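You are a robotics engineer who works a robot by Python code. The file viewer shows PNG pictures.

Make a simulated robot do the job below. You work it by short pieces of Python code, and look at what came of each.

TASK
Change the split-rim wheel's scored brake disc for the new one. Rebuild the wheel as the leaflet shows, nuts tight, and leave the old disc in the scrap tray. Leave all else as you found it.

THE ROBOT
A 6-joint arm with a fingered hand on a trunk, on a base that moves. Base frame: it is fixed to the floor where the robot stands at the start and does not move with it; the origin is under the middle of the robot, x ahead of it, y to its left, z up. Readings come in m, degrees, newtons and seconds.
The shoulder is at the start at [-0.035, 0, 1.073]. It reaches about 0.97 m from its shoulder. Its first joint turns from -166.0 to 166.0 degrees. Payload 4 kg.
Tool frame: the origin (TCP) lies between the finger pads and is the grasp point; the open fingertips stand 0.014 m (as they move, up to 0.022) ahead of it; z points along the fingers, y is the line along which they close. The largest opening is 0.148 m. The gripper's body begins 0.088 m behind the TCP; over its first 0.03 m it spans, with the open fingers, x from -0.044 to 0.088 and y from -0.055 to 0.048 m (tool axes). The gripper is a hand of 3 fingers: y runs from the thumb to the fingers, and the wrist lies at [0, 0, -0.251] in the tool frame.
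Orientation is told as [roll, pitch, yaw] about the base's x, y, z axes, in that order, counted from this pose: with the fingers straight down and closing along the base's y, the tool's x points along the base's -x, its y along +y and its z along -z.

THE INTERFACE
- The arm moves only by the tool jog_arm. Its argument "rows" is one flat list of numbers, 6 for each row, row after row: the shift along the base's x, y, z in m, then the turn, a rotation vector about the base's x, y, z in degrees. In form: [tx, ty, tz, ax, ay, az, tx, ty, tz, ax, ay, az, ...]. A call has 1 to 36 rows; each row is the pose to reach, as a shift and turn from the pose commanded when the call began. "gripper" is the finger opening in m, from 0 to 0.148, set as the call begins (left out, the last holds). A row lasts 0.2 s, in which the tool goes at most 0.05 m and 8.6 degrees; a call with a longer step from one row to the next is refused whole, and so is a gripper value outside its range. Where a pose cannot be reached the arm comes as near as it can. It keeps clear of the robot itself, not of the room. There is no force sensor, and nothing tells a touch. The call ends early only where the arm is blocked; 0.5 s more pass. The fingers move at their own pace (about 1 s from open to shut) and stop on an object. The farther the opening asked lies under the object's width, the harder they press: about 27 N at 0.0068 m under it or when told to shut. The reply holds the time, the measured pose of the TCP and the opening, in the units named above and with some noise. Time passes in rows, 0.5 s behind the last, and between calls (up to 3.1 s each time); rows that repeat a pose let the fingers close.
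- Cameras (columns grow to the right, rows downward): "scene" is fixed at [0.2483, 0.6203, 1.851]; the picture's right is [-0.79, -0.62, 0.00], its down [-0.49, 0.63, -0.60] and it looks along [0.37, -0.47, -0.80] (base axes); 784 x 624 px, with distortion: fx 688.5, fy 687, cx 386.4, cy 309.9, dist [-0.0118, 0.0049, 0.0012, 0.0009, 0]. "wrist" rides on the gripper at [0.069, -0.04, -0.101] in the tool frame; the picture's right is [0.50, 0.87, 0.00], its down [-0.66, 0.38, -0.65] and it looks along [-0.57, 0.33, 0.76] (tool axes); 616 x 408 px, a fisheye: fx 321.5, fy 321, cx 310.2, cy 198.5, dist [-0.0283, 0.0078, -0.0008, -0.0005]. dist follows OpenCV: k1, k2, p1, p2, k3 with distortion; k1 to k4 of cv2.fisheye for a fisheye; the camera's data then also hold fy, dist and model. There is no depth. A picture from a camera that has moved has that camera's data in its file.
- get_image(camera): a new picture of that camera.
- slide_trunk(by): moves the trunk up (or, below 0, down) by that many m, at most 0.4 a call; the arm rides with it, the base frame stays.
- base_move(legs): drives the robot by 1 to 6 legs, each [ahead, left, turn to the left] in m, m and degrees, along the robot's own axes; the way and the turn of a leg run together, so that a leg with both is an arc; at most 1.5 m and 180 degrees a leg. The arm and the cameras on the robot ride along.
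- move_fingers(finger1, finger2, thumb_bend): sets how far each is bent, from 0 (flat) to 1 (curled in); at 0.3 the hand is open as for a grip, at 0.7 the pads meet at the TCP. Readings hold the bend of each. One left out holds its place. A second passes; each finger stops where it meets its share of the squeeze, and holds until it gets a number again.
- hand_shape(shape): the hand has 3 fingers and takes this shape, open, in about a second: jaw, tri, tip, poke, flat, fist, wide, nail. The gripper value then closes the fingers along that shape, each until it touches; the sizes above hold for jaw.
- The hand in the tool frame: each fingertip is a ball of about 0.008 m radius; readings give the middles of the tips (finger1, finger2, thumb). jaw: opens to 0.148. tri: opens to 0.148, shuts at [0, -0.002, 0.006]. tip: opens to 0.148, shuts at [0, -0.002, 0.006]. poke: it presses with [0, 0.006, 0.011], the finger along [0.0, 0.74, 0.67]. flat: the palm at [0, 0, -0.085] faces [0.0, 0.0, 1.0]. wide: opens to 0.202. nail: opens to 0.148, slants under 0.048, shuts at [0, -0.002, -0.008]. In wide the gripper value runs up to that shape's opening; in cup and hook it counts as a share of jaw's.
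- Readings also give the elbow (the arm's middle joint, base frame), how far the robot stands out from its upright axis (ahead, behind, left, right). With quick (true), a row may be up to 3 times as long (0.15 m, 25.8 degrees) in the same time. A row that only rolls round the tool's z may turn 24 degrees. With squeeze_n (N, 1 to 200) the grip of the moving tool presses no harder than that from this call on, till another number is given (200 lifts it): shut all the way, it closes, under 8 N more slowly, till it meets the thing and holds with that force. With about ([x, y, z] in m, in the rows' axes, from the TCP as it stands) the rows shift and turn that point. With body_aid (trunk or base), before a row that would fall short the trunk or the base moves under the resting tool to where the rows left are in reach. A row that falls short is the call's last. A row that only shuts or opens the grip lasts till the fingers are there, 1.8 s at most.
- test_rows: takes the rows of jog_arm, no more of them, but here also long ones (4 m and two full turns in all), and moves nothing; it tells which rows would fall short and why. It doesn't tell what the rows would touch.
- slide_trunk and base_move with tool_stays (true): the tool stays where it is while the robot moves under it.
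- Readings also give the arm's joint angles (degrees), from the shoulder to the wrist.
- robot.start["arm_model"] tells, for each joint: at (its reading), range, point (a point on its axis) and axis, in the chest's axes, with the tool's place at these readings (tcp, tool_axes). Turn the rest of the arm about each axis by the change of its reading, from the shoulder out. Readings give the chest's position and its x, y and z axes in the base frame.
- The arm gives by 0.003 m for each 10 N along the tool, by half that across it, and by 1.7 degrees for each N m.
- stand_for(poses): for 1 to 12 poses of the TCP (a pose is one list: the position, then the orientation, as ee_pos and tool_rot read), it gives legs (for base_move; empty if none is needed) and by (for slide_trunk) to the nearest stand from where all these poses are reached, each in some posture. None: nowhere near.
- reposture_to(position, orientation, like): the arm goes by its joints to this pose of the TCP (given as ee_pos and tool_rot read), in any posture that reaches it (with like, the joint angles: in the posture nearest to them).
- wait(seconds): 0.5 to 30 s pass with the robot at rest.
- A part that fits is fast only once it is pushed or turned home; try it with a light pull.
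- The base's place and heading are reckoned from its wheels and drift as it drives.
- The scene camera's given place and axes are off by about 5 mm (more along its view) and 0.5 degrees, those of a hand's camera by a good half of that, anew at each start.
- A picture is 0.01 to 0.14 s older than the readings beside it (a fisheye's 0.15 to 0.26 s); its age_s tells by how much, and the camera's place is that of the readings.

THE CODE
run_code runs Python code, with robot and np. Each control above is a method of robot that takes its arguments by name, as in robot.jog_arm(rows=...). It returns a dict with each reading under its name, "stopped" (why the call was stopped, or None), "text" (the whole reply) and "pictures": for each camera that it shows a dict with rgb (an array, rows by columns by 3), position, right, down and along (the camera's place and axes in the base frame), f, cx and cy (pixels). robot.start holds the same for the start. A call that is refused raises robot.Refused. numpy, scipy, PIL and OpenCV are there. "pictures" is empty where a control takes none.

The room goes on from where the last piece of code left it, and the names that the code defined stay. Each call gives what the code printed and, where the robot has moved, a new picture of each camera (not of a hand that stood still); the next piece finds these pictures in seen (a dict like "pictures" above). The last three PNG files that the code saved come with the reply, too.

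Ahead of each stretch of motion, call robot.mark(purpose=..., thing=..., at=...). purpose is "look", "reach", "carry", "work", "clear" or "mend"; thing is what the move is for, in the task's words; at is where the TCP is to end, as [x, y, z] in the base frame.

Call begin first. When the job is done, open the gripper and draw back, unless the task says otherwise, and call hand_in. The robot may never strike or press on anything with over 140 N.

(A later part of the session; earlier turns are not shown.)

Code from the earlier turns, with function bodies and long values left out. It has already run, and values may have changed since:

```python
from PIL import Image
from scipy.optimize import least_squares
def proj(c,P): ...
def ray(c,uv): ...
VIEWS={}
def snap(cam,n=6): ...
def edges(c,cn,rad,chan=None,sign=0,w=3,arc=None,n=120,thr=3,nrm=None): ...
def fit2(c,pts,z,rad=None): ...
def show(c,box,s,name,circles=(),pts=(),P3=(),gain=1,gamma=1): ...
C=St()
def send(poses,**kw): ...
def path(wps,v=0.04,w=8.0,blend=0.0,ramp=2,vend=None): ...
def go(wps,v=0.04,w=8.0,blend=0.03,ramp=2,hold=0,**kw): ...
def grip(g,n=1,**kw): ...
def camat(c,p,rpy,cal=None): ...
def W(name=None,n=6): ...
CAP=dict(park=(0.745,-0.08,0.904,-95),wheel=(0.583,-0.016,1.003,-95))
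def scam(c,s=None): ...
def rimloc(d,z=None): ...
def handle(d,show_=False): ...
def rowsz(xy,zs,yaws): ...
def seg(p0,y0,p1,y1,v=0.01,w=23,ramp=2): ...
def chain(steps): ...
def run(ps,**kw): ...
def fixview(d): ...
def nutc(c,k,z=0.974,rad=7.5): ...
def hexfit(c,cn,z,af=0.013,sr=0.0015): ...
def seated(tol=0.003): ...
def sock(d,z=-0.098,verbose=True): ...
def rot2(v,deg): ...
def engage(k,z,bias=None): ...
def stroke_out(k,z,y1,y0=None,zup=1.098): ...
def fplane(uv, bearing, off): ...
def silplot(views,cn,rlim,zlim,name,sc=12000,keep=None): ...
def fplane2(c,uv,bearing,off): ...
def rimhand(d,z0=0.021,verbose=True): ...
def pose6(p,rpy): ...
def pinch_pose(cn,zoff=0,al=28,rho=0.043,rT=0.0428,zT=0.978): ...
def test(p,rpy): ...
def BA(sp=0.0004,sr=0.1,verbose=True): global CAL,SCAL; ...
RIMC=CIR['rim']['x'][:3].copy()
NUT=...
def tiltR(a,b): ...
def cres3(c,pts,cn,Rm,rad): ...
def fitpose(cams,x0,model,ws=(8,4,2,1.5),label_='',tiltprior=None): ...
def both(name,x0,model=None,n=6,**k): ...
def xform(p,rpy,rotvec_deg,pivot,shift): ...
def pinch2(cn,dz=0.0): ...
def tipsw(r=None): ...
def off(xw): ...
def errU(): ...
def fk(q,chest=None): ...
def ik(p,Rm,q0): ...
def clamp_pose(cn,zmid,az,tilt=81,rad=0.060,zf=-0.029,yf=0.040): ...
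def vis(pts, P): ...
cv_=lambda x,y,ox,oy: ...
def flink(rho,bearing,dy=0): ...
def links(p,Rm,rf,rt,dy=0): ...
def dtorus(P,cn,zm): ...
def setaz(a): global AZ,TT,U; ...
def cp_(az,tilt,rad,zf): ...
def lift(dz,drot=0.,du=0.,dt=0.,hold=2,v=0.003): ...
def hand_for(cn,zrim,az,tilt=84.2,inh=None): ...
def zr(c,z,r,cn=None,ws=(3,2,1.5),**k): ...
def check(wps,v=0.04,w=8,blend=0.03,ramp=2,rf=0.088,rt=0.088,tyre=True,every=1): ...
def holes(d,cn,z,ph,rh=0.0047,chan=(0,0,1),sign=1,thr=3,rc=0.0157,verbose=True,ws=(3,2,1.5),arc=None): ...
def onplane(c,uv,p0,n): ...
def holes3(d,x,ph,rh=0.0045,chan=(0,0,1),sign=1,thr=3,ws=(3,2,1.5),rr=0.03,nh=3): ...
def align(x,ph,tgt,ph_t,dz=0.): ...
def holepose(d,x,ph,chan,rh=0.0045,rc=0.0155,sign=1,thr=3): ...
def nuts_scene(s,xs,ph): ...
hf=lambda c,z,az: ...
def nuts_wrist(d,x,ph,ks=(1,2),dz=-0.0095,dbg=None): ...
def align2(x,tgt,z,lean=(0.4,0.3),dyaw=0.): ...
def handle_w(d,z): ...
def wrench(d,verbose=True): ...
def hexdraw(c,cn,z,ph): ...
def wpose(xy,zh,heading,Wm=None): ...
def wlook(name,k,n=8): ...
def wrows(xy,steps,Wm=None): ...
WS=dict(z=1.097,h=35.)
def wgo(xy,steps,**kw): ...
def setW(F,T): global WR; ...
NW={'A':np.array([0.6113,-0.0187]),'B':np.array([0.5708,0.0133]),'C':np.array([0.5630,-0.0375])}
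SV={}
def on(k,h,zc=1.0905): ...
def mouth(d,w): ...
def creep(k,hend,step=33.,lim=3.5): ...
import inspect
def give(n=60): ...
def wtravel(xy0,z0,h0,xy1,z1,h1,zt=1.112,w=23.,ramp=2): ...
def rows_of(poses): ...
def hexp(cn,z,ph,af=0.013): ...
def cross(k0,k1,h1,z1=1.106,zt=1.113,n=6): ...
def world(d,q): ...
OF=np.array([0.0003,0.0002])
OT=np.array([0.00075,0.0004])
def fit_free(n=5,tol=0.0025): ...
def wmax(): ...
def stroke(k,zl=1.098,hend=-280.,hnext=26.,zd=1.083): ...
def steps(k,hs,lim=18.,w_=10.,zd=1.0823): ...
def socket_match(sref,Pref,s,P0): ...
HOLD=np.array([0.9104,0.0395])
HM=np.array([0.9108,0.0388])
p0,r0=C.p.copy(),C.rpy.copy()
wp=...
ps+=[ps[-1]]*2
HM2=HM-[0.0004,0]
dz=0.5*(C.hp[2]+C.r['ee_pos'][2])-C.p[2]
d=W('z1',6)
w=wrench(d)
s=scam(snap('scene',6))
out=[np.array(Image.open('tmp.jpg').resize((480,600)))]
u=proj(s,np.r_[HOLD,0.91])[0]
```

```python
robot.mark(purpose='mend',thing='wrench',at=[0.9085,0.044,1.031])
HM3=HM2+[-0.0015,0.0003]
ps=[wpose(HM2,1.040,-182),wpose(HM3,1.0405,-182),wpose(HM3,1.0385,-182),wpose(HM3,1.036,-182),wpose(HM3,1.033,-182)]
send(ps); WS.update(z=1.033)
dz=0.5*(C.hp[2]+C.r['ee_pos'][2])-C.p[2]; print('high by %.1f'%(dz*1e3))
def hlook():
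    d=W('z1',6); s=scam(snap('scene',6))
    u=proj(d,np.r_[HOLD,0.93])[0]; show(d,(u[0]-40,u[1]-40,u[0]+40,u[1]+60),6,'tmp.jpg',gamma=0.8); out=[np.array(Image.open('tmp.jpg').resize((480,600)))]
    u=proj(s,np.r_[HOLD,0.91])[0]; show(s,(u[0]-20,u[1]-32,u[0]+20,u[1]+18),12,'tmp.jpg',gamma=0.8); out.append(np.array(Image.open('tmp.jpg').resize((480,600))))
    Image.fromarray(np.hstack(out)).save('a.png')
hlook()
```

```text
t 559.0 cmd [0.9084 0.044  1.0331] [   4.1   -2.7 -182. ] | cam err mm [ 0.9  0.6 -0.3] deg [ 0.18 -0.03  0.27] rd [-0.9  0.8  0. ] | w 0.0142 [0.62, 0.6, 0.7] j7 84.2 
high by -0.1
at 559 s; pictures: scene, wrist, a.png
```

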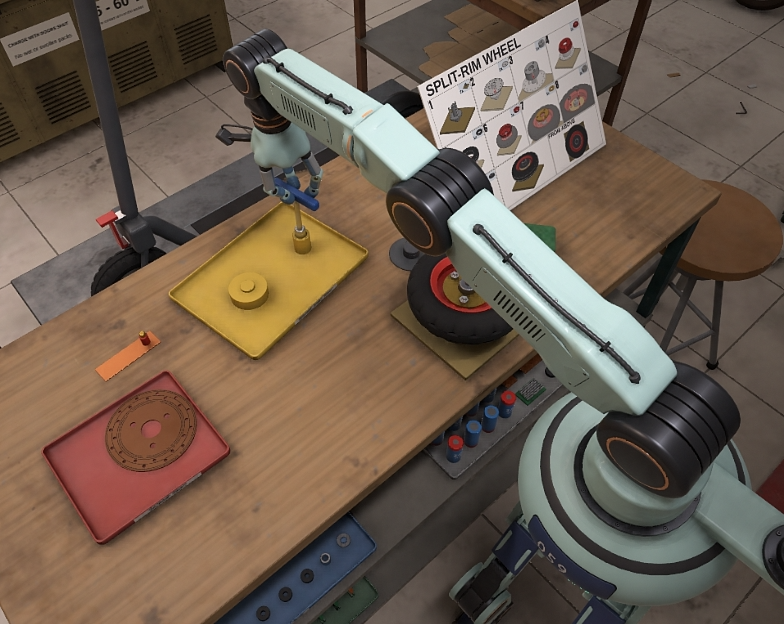

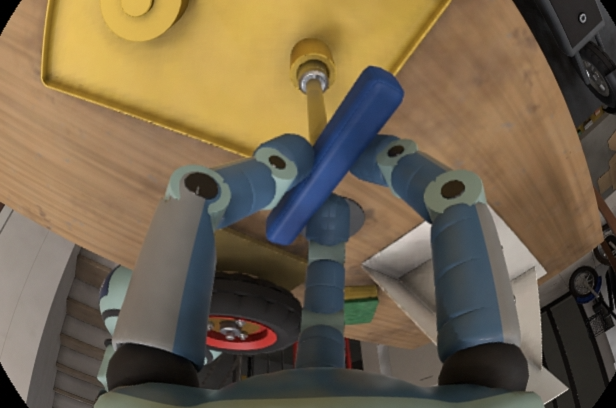

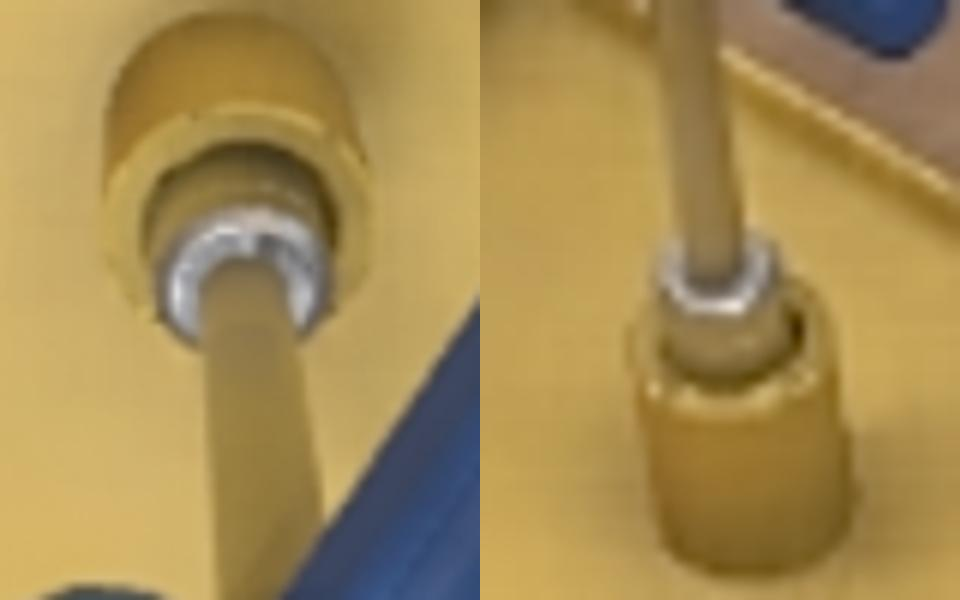

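```python
robot.mark(purpose='carry',thing='wrench',at=[0.9084,0.044,0.998])
wgo(HM3,[(1.008,-182.,0.009,8,0),(0.998,-182.,0.004,8,0)])
dz=0.5*(C.hp[2]+C.r['ee_pos'][2])-C.p[2]; print('high by %.1f'%(dz*1e3))
d=W('z2',6); s=scam(snap('scene',6)); u=proj(s,np.r_[HOLD,0.96])[0]; out=[]
print([k for k in SV if k in('S','x0')])
for c in (VIEWS['w3'],d):
    out.append(np.array(Image.fromarray(c['rgb']).crop((220,0,440,260)).resize((660,780),Image.BICUBIC)))
Image.fromarray(np.hstack(out)).save('a.png')
for k in ['v4','v4b','c1','c2','c3','w1','w2']:
    d_=VIEWS[k]; print(k,d_.get('cmd'),d_['r']['gripper_width'] if 'r' in d_ else None, d_['r']['fingertips'] if 'r' in d_ else None)
print(CAP)
```

```text
t 560.5 cmd [0.9084 0.044  0.9981] [   4.1   -2.7 -182. ] | cam err mm [-0.5 -1.1  0.9] deg [0.06 0.12 0.39] rd [ 0.2 -0.6  1.1] | w 0.0142 [0.62, 0.6, 0.7] j7 84.1 
   tips [[0.0135, 0.0169, 0.0089], [-0.0171, 0.018, 0.0085], [0.0003, -0.0088, 0.0067]] finger twist -2.1
high by 1.0
['S', 'x0']
v4 (array([ 0.583, -0.016,  1.005]), array([  0.,   0., -95.])) None None
v4b (array([ 0.583, -0.016,  1.005]), array([  0.,   0., -95.])) None None
c1 (array([ 0.583, -0.016,  1.012]), array([  0.,   0., -95.])) 0.0307 [[0.0189, 0.0115, 0.0049], [-0.0155, 0.0078, 0.005], [-0.0003, -0.0223, 0.0052]]
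c2 (array([ 0.745, -0.08 ,  0.955]), array([  0.,   0., -95.])) 0.0311 [[0.0189, 0.0115, 0.0049], [-0.0161, 0.0087, 0.005], [0.0003, -0.0228, 0.0038]]
c3 (array([ 0.745, -0.08 ,  0.903]), array([  0.,   0., -95.])) 0.031 [[0.0189, 0.0115, 0.0049], [-0.0161, 0.0087, 0.005], [0.0003, -0.0228, 0.0038]]
w1 (array([0.905, 0.045, 1.045]), array([   0.,    0., -182.])) 0.0696 [[0.0368, 0.0222, 0.0061], [-0.0368, 0.0205, 0.0058], [0.0, -0.0432, 0.0068]]
w2 (array([0.9104, 0.0395, 0.996 ]), array([   0.,    0., -180.])) 0.059 [[0.0323, 0.019, 0.0062], [-0.0328, 0.0187, 0.0066], [0.0, -0.0377, 0.0062]]
{'park': (0.745, -0.08, 0.904, -95), 'wheel': (0.583, -0.016, 1.003, -95)}
at 561 s; pictures: scene, wrist, a.png
```

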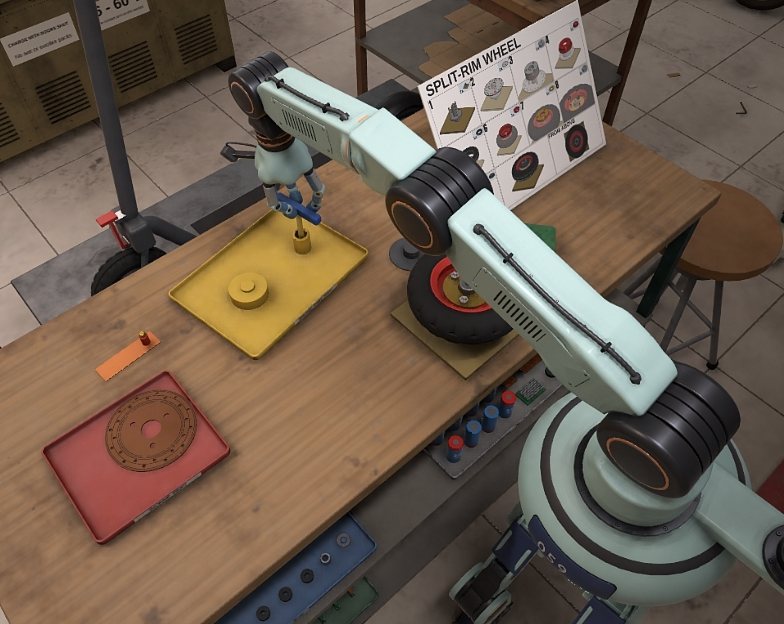

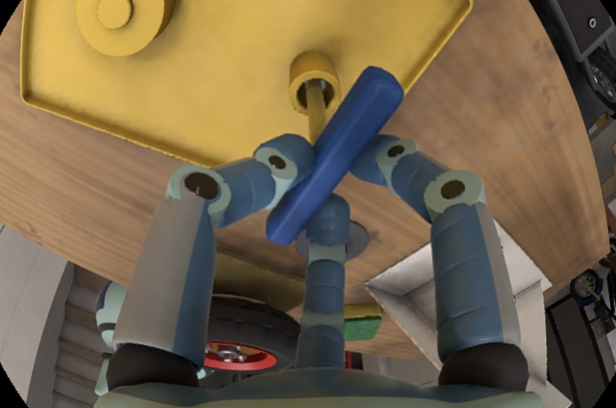

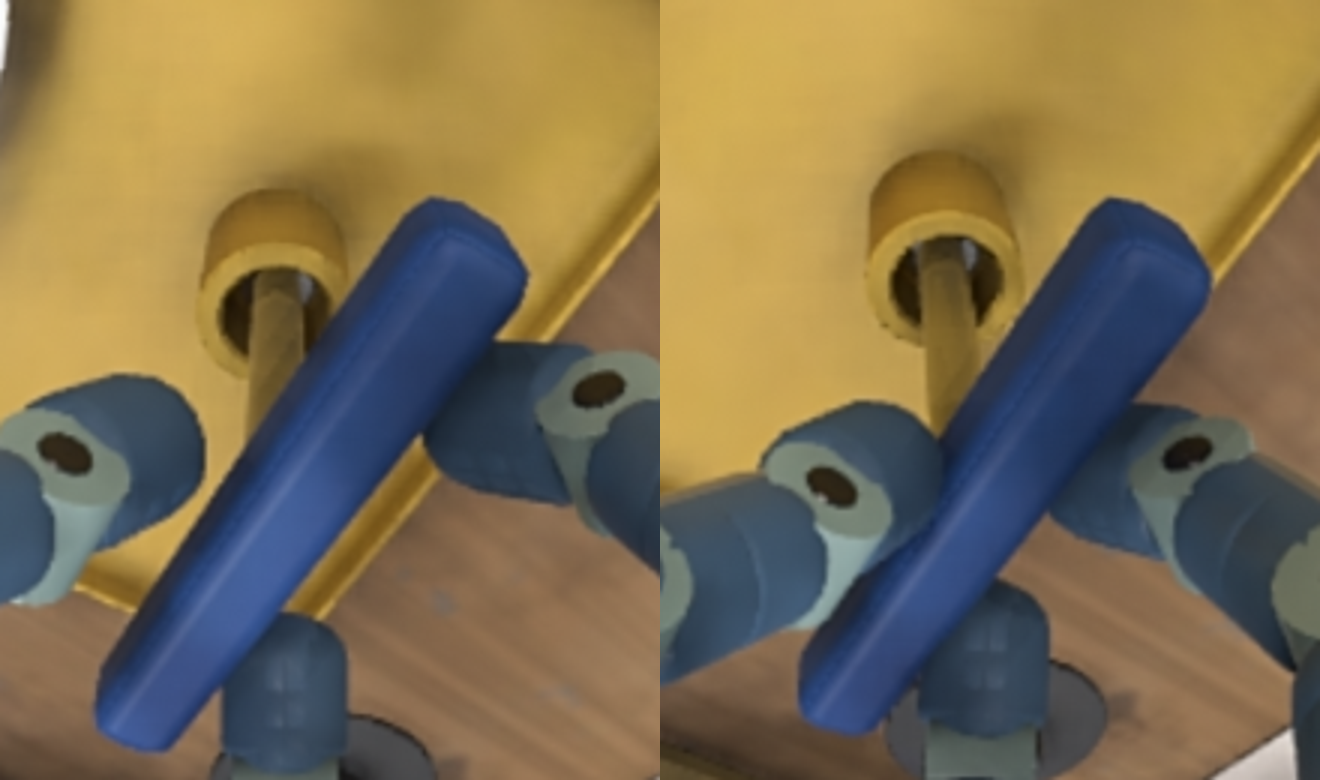

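```python
robot.mark(purpose='clear',thing='wrench',at=[0.908,0.042,1.035])
grip(0.060)
go([(0.9085,0.042,1.036,-182,2,-1)],v=0.02,ramp=1)
robot.mark(purpose='reach',thing='cap',at=[0.745,-0.08,0.903])
wp=[(0.84,-0.012,1.036,-146),(0.752,-0.075,0.985,-100),(0.745,-0.08,0.945,-95)]
ps=path(wp,v=0.035,w=8,blend=0.04,ramp=2); t_=robot.test_rows(rows=rows_of(ps))['text']; print(t_); assert 'short' not in t_
send(ps+[ps[-1]])
d=W('z3',8); s=SV['z3']=scam(snap('scene',8))
```

```text
t 561.2 cmd [0.9084 0.044  0.9981] [   4.1   -2.7 -182. ] | cam err mm [-0.6 -1.   1. ] deg [0.06 0.1  0.38] rd [ 0.1 -0.6  1.2] | w 0.0088 [0.61, 0.59, 0.69] j7 84.2 
t 562.1 cmd [0.9085 0.042  1.036 ] [   2.   -1. -182.] | cam err mm [ 0.8 -0.4  0.6] deg [ 0.06 -0.18  0.08] rd [-0.4  1.2 -0.9] | w 0.06 [0.54, 0.54, 0.54] j7 83.3 
every row is in reach
fingertips at the last pose, as now bent (base frame): [[0.766, -0.049, 0.939], [0.761, -0.114, 0.939], [0.707, -0.077, 0.939]]
t 565.4 cmd [ 0.745 -0.08   0.945] [  0.   0. -95.] | cam err mm [ 2.1 -0.9 -0.8] deg [ 0.07 -0.13  0.11] rd [ 0.7  0.  -0.5] | w 0.0602 [0.54, 0.54, 0.54] j7 -23.9 
at 565 s; pictures: scene, wrist
```

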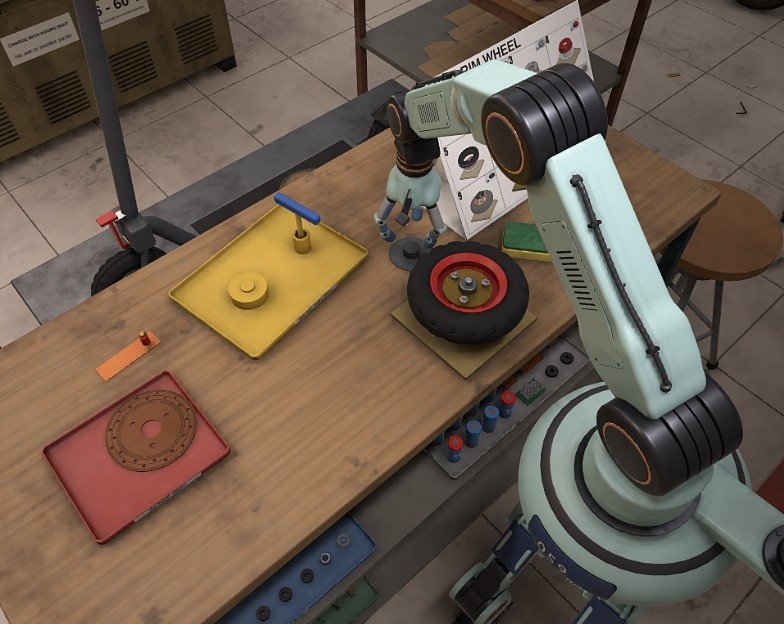

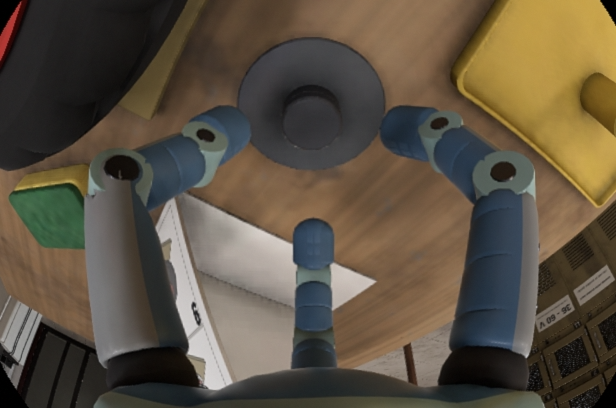

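```python
s=SV['z3']; d=VIEWS['z3']; u=proj(s,np.r_[HOLD,0.95])[0]; out=[]
for c in (robot.start['pictures']['scene'],s):
    show(c,(u[0]-40,u[1]-40,u[0]+40,u[1]+40),8,'tmp.jpg',gamma=0.8); out.append(np.array(Image.open('tmp.jpg').resize((640,640))))
Image.fromarray(np.hstack(out)).save('a.png')
def ring(c,cn,z,r,arc=None,ws=(4,2.5,2),sign=0,free=True,**k):
    cn=np.array(cn,float)[:2]
    for w in ws:
        pts=edges(c,np.r_[cn,z],r,w=w,arc=arc,sign=sign,**k); x,md,n=fit2(c,pts,z,None if free else r); cn=x[:2]; r=x[2]
    return x,md,n,pts
for z in (0.882,0.884,0.886):
    x,md,n,pts=ring(d,(0.744,-0.081),z,0.042,chan=(1,0,-1),sign=1); print(z,x.round(4),round(md*1e3,2),n)
x,md,n,pts=ring(d,(0.744,-0.081),0.884,0.042,chan=(1,0,-1),sign=1)
for z in (0.899,0.902,0.905):
    xk,md,n,pk=ring(d,x[:2],z,0.015); print('knob',z,xk.round(4),round(md*1e3,2),n)
show(d,(220,25,400,185),6,'b.png',gamma=0.6,pts=[pts,pk])
```

```text
0.882 [ 0.7437 -0.0788  0.0424] 0.08 105
0.884 [ 0.7433 -0.078   0.0419] 0.08 105
0.886 [ 0.7429 -0.0772  0.0414] 0.08 105
knob 0.899 [ 0.7438 -0.0792  0.0159] 0.16 89
knob 0.902 [ 0.7432 -0.0778  0.0156] 0.16 89
knob 0.905 [ 0.7425 -0.0764  0.0152] 0.16 89
at 565 s; pictures: a.png, b.png
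```

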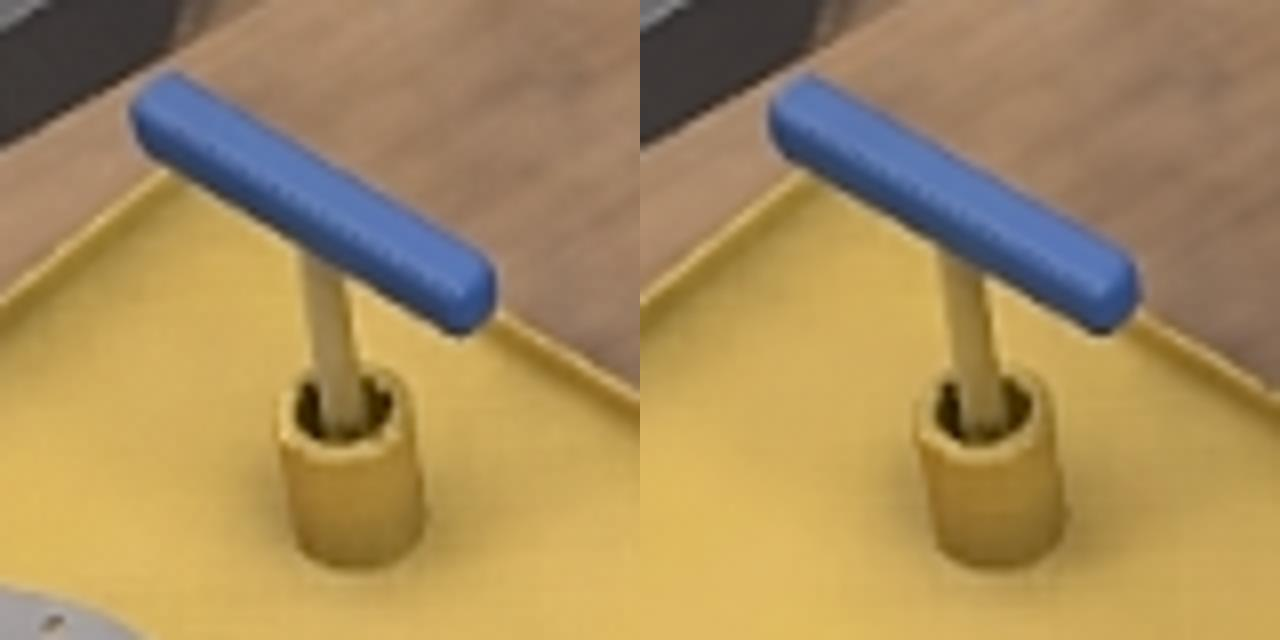

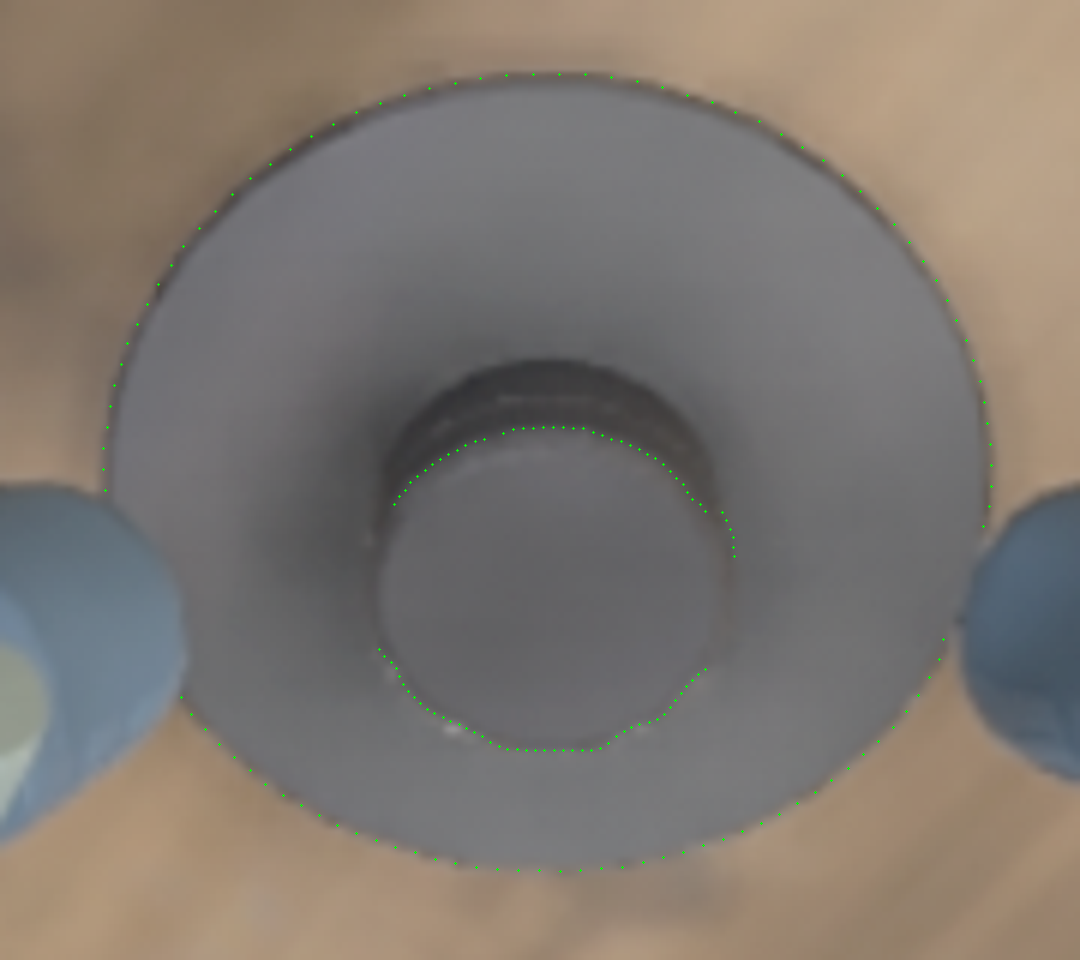

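```python
s=SV['z3']; so=scam(SV['Sw6'])
for c,nm in ((so,'before'),(s,'now')):
    print(nm,[(k,nutc(c,k,0.9737)[:2]) for k in 'ABC'])
u=proj(s,np.r_[RIMC[:2],0.96])[0]; out=[]
for c in (so,s):
    show(c,(u[0]-70,u[1]-60,u[0]+70,u[1]+70),6,'tmp.jpg',gamma=0.75); out.append(np.array(Image.open('tmp.jpg').resize((840,780))))
Image.fromarray(np.hstack(out)).save('a.png')
def capfit(c,cn,z,arc=None,**k):
    """plate edge with known radius -> centre and height"""
    x,md,n,pts=ring(c,cn,z,0.042,arc=arc,**k); R_=ray(c,pts)
    f=lambda x:np.linalg.norm((c['position']+R_*((x[2]-c['position'][2])/R_[:,2])[:,None])[:,:2]-x[:2],axis=1)-0.042
    q=least_squares(f,[x[0],x[1],z],loss='cauchy',f_scale=2e-4); return q.x,np.median(abs(q.fun))*1e3,len(pts),pts
print('bench',capfit(VIEWS['z3'],(0.7435,-0.078),0.884,chan=(1,0,-1),sign=1)[:3])
out=[]
for k in ('v3','v4b','c1'):
    d_=VIEWS[k]; d_=camat(d_.get('raw',d_),*d_['cmd']); z=0.9835 if k!='c1' else 0.992
    r_=capfit(d_,RIMC[:2],z,chan=(1,-0.3,-0.7),sign=1); print(k,VIEWS[k]['cmd'],r_[:3])
    show(d_,(170,20,450,300),2,'tmp.jpg',gamma=0.7,pts=[r_[3]]); out.append(np.array(Image.open('tmp.jpg')))
Image.fromarray(np.hstack(out)).save('b.png')
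```

```text
before [('A', (array([454.32, 274.44]), np.float64(0.9736))), ('B', (array([463.47, 298.81]), np.float64(0.973))), ('C', (array([485.16, 281.61]), np.float64(0.9727)))]
now [('A', (array([454.13, 274.42]), np.float64(0.9736))), ('B', (array([463.22, 298.72]), np.float64(0.9731))), ('C', (array([485.3 , 281.57]), np.float64(0.9728)))]
bench (array([ 0.7434, -0.0781,  0.8837]), np.float64(0.07829560429400972), 105)
v3 (array([ 0.583 , -0.016 ,  0.9945]), array([  0.,   0., -95.])) (array([ 0.5813, -0.0128,  0.9821]), np.float64(0.21499286714648722), 68)
v4b (array([ 0.583, -0.016,  1.005]), array([  0.,   0., -95.])) (array([ 0.581 , -0.0125,  0.9876]), np.float64(0.20025368798545773), 69)
c1 (array([ 0.583, -0.016,  1.012]), array([  0.,   0., -95.])) (array([ 0.5818, -0.0133,  0.9921]), np.float64(0.16920540877559537), 84)
at 565 s; pictures: a.png, b.png
```

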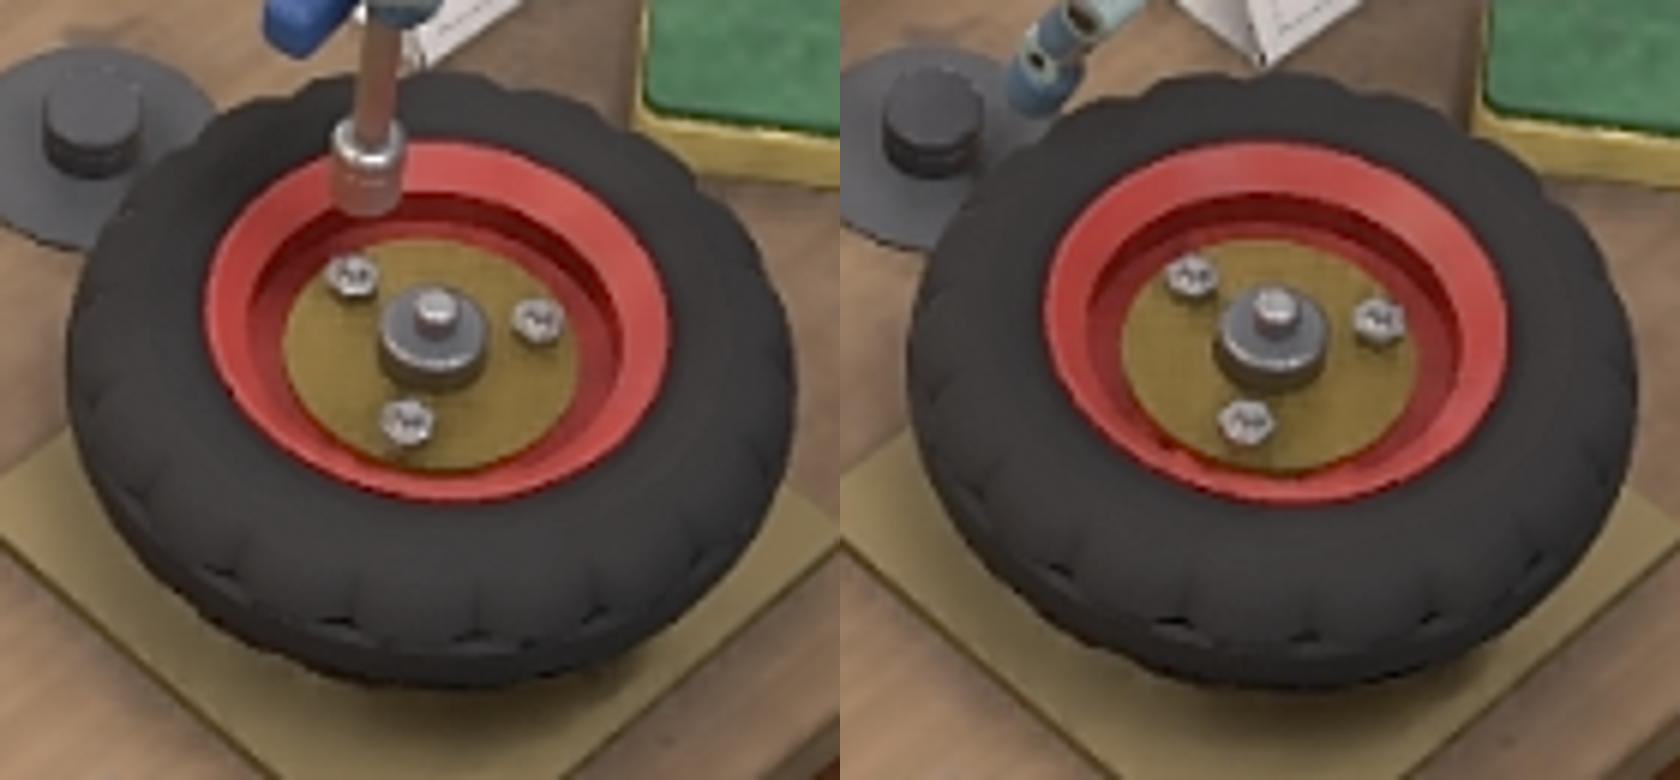

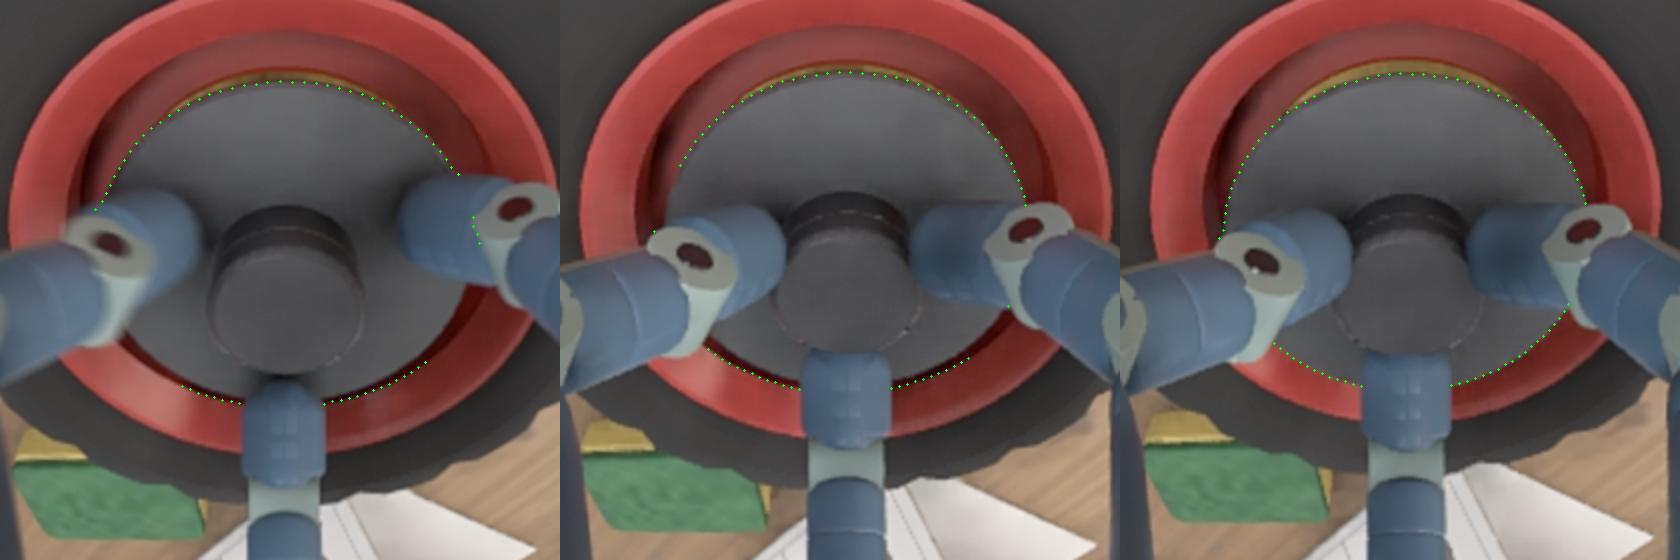

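```python
go([(0.7445,-0.0788,0.925,-95),(0.7445,-0.0788,0.902,-95)],v=0.014,ramp=2,gripper=0.052)
grip(0.0)
print(C.r['fingertips'])
```

```text
t 566.9 cmd [ 0.7445 -0.0788  0.902 ] [  0.   0. -95.] | cam err mm [0.9 0.1 0.6] deg [-0.02 -0.09  0.08] rd [-1.2  0.9 -0.8] | w 0.0515 [0.56, 0.56, 0.56] j7 -24.3 
t 568.5 cmd [ 0.7445 -0.0788  0.902 ] [  0.   0. -95.] | cam err mm [0.9 0.2 0.6] deg [ 0.   -0.09  0.08] rd [-1.2  0.9 -0.8] | w 0.0265 [0.63, 0.64, 0.63] j7 -24.3 
[[0.0184, 0.011, 0.0048], [-0.0171, 0.0096, 0.0061], [0.0007, -0.021, 0.0063]]
at 569 s; pictures: scene, wrist
```

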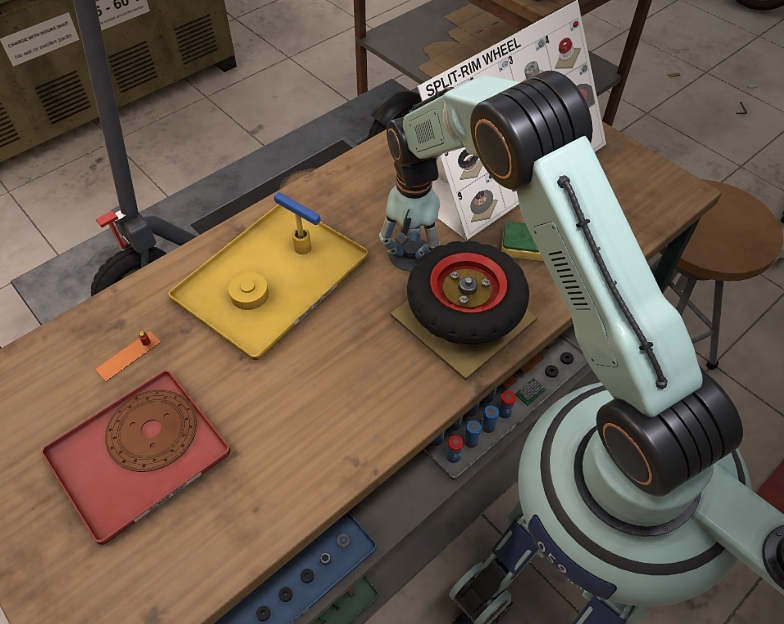

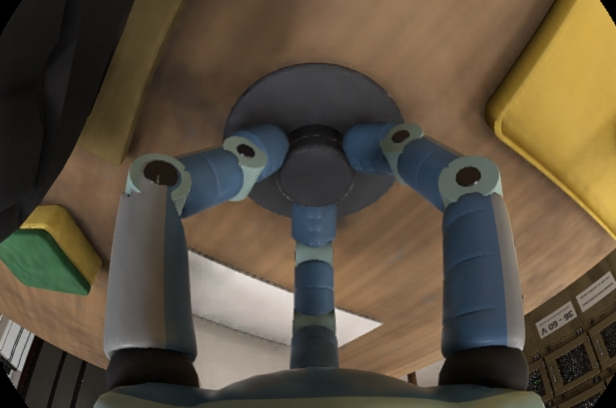

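```python
d=W('z4',8); x,md,n,pts=capfit(d,(0.7435,-0.078),0.884,chan=(1,0,-1),sign=1); off=x-C.p; print(x,md,n,'offset',off)
tg=RIMC[:2]-off[:2]; print(tg)
robot.mark(purpose='carry',thing='cap',at=[float(tg[0]),float(tg[1]),1.002])
go([(0.7445,-0.0788,1.036,-95),(tg[0],tg[1],1.036,-95),(tg[0],tg[1],1.014,-95)],v=0.03,blend=0.03,ramp=2,hold=2)
d=W('z5',8); s=SV['z5']=scam(snap('scene',8))
x,md,n,pts=capfit(d,RIMC[:2],1.014-0.0183,chan=(1,-0.3,-0.7),sign=1); print('cap',x,md,n,x-C.p)
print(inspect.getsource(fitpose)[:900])
show(d,(170,10,450,290),4,'a.png',gamma=0.7,pts=[pts],circles=[((*RIMC[:2],0.9842),0.0615)])
u=proj(s,np.r_[RIMC[:2],0.99])[0]; show(s,(u[0]-50,u[1]-50,u[0]+50,u[1]+40),10,'b.png',gamma=0.7,circles=[((*RIMC[:2],x[2]),0.042)])
```

```text
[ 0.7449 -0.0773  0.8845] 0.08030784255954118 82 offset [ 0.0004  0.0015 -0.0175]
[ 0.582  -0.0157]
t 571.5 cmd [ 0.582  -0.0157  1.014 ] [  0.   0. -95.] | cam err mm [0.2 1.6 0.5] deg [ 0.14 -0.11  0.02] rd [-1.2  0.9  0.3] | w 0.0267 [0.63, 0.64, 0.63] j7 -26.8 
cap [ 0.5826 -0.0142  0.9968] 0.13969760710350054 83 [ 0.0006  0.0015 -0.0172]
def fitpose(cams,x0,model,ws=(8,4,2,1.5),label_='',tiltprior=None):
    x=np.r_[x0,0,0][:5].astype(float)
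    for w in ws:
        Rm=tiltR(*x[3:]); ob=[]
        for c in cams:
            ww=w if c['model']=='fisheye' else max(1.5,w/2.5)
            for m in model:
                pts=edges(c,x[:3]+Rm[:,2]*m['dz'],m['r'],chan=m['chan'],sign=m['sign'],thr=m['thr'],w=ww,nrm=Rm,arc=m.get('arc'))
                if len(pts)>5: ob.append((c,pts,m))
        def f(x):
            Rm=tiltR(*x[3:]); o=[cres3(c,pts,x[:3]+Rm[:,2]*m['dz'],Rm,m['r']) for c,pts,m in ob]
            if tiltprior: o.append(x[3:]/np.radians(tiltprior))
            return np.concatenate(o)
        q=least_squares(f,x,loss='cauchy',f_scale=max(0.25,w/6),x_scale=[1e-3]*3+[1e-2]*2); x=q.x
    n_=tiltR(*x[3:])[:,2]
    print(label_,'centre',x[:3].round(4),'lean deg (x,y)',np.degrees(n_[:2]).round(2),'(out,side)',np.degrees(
at 571 s; pictures: scene, wrist, a.png, b.png
```

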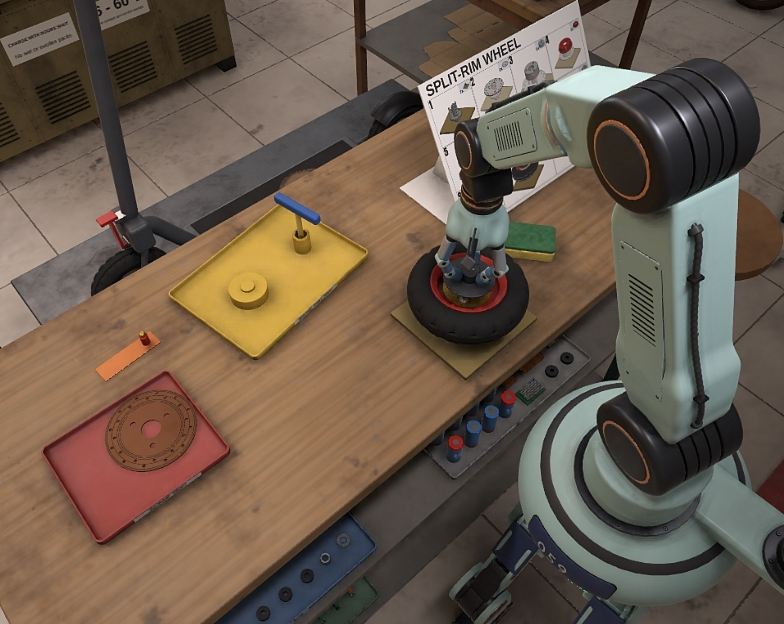

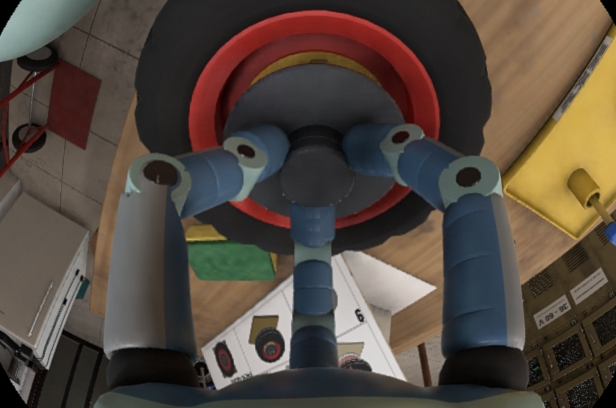

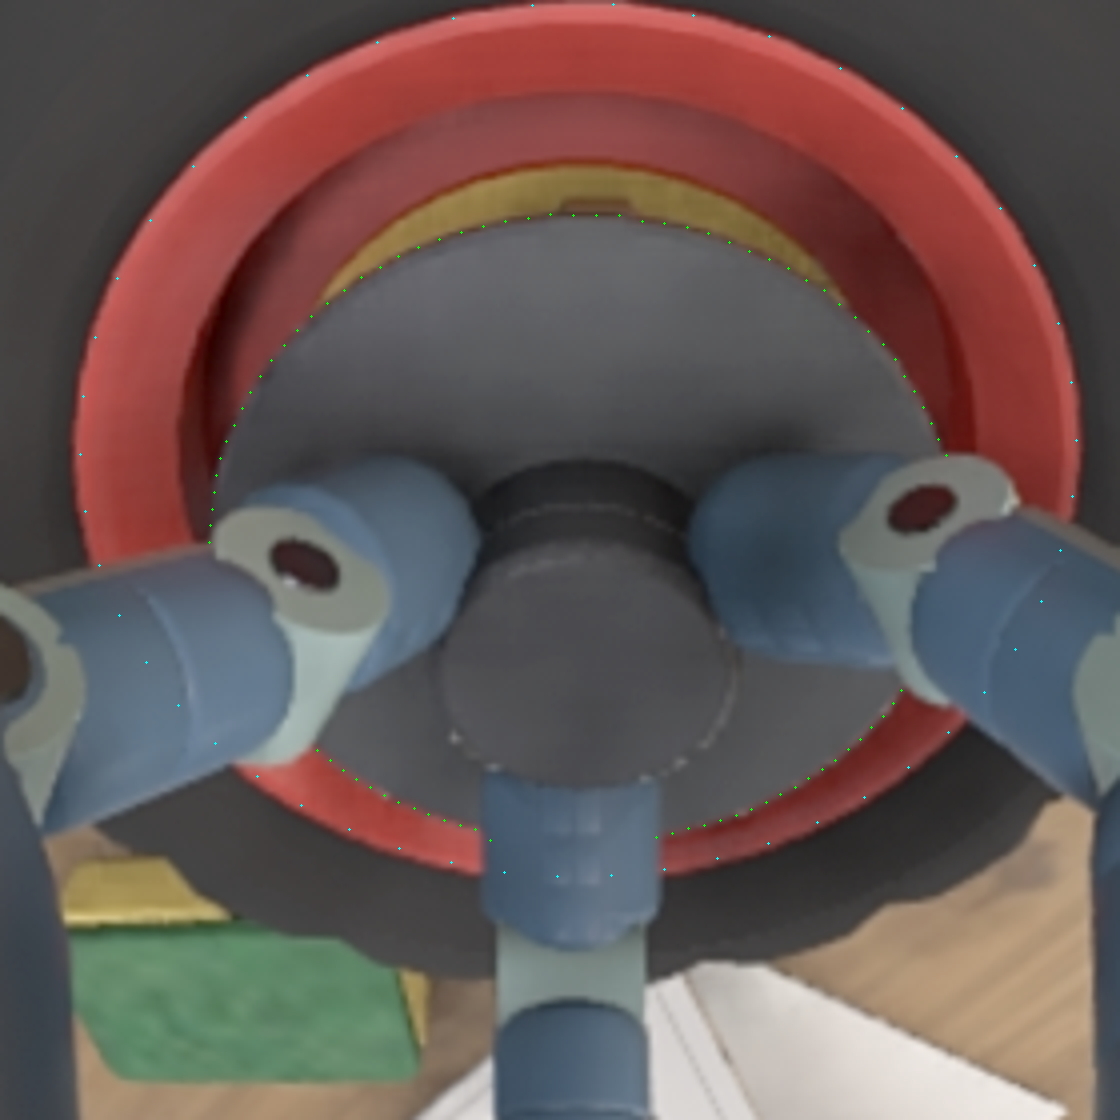

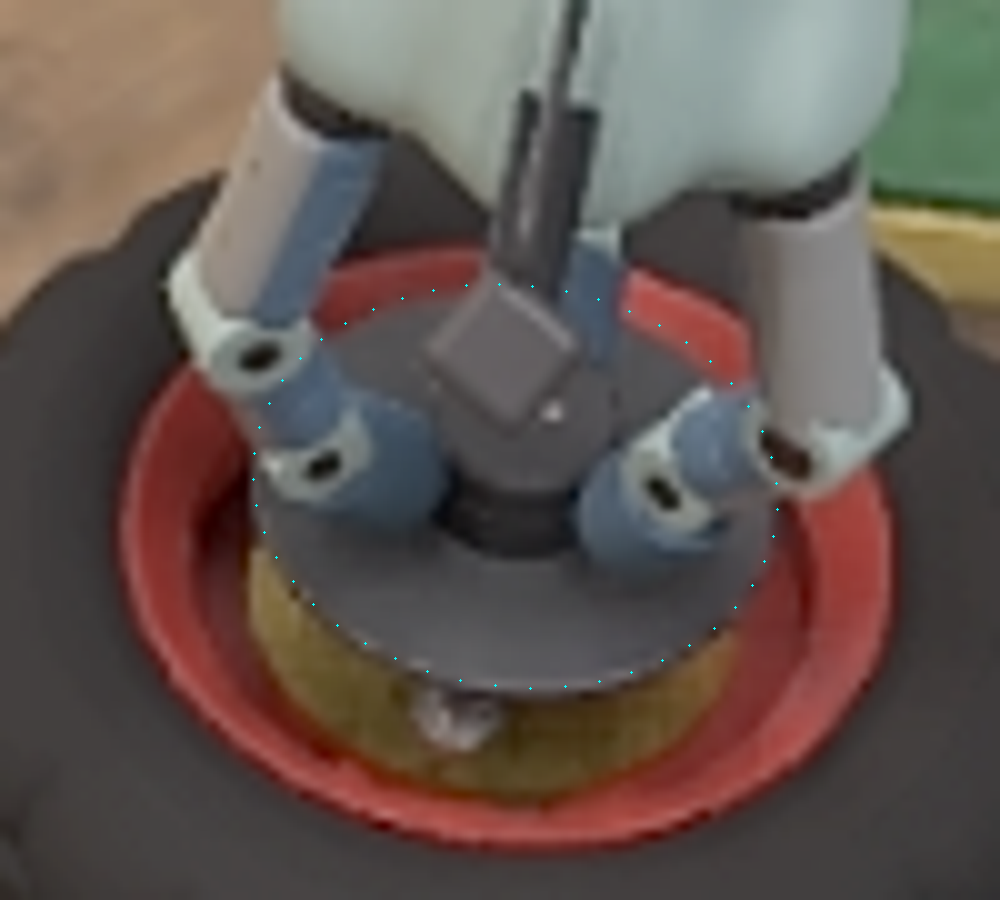

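```python
def rimfit(c):
    x,md,n,pts=ring(c,RIMC[:2],0.9842,0.0615,chan=(1,-0.5,-0.5),sign=-1,thr=8); R_=ray(c,pts)
    f=lambda x:np.linalg.norm((c['position']+R_*((x[2]-c['position'][2])/R_[:,2])[:,None])[:,:2]-x[:2],axis=1)-0.0618
    q=least_squares(f,[x[0],x[1],0.984],loss='cauchy',f_scale=2e-4); return x,q.x,len(pts)
for k,z in (('c1',0.992),('z5',0.9968)):
    d_=VIEWS[k]; d_=camat(d_.get('raw',d_),*d_['cmd']); a=rimfit(d_); b=capfit(d_,RIMC[:2],z,chan=(1,-0.3,-0.7),sign=1)[0]; print(k,a,b,'cap-rim mm',((b-a[1])*1e3).round(2))
s=SV['z5']; print(ring(s,RIMC[:2],0.9968,0.042,ws=(2,1.5,1.5),chan=(1,0,-1),sign=1,free=False)[:3], rimfit(s)[0], rimfit(scam(SV['Sw6']))[0])
for c in (scam(SV['Sw6']),SV['z3']):
    print('pin',ring(c,RIMC[:2],0.9795,0.0145,ws=(1.5,1.5),chan=(-1,0,1.2),sign=-1)[:3])
```

```text
c1 (array([ 0.5824, -0.0145,  0.0624]), array([ 0.5821, -0.0139,  0.9854]), 90) [ 0.5818 -0.0133  0.9921] cap-rim mm [-0.29  0.55  6.7 ]
z5 (array([ 0.5824, -0.0147,  0.0622]), array([ 0.5822, -0.0143,  0.985 ]), 91) [ 0.5826 -0.0142  0.9968] cap-rim mm [ 0.35  0.05 11.72]
(array([ 0.5815, -0.0127,  0.042 ]), np.float64(0.00041964064666212553), 107) [ 0.5817 -0.0129  0.0626] [ 0.5818 -0.0134  0.0624]
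pin (array([ 0.5815, -0.0126,  0.0143]), np.float64(0.0001681815137598245), 120)
pin (array([ 0.5815, -0.0126,  0.0143]), np.float64(0.0001731161772317519), 120)
at 571 s; pictures: none, as the robot has not moved
```

```python
robot.mark(purpose='work',thing='cap',at=[0.5818,-0.0157,0.998])
go([(0.5818,-0.0157,1.009,-95),(0.5818,-0.0157,1.002,-95)],v=0.003,blend=0,ramp=0,hold=1)
def capnow(name):
    d=W(name,8); s=SV[name]=scam(snap('scene',8)); dz=0.5*(C.hp[2]+C.r['ee_pos'][2])-C.p[2]
    a=rimfit(d); b,md,n,pts=capfit(d,RIMC[:2],max(0.9835,C.p[2]-0.0173),chan=(1,-0.3,-0.7),sign=1); print('high by %.1f'%(dz*1e3),'rim',a[1].round(4),'cap',b.round(4),'cap-rim',((b-a[1])*1e3).round(1))
    u=proj(s,np.r_[RIMC[:2],0.985])[0]; out=[]
    for c in (robot.start['pictures']['scene'],s):
        show(c,(u[0]-45,u[1]-42,u[0]+45,u[1]+38),9,'tmp.jpg',gamma=0.7); out.append(np.array(Image.open('tmp.jpg').resize((810,720))))
    Image.fromarray(np.hstack(out)).save('a.png')
capnow('z6')
```

```text
t 572.7 cmd [ 0.5818 -0.0157  1.002 ] [  0.   0. -95.] | cam err mm [ 0.9 -0.3  0.4] deg [ 0.14 -0.06  0.05] rd [-0.5  0.5  2.1] | w 0.0267 [0.64, 0.64, 0.63] j7 -27.3 
high by 1.2 rim [ 0.5826 -0.0134  0.983 ] cap [ 0.5825 -0.0142  0.9849] cap-rim [-0.1 -0.8  1.9]
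at 573 s; pictures: scene, wrist, a.png
```

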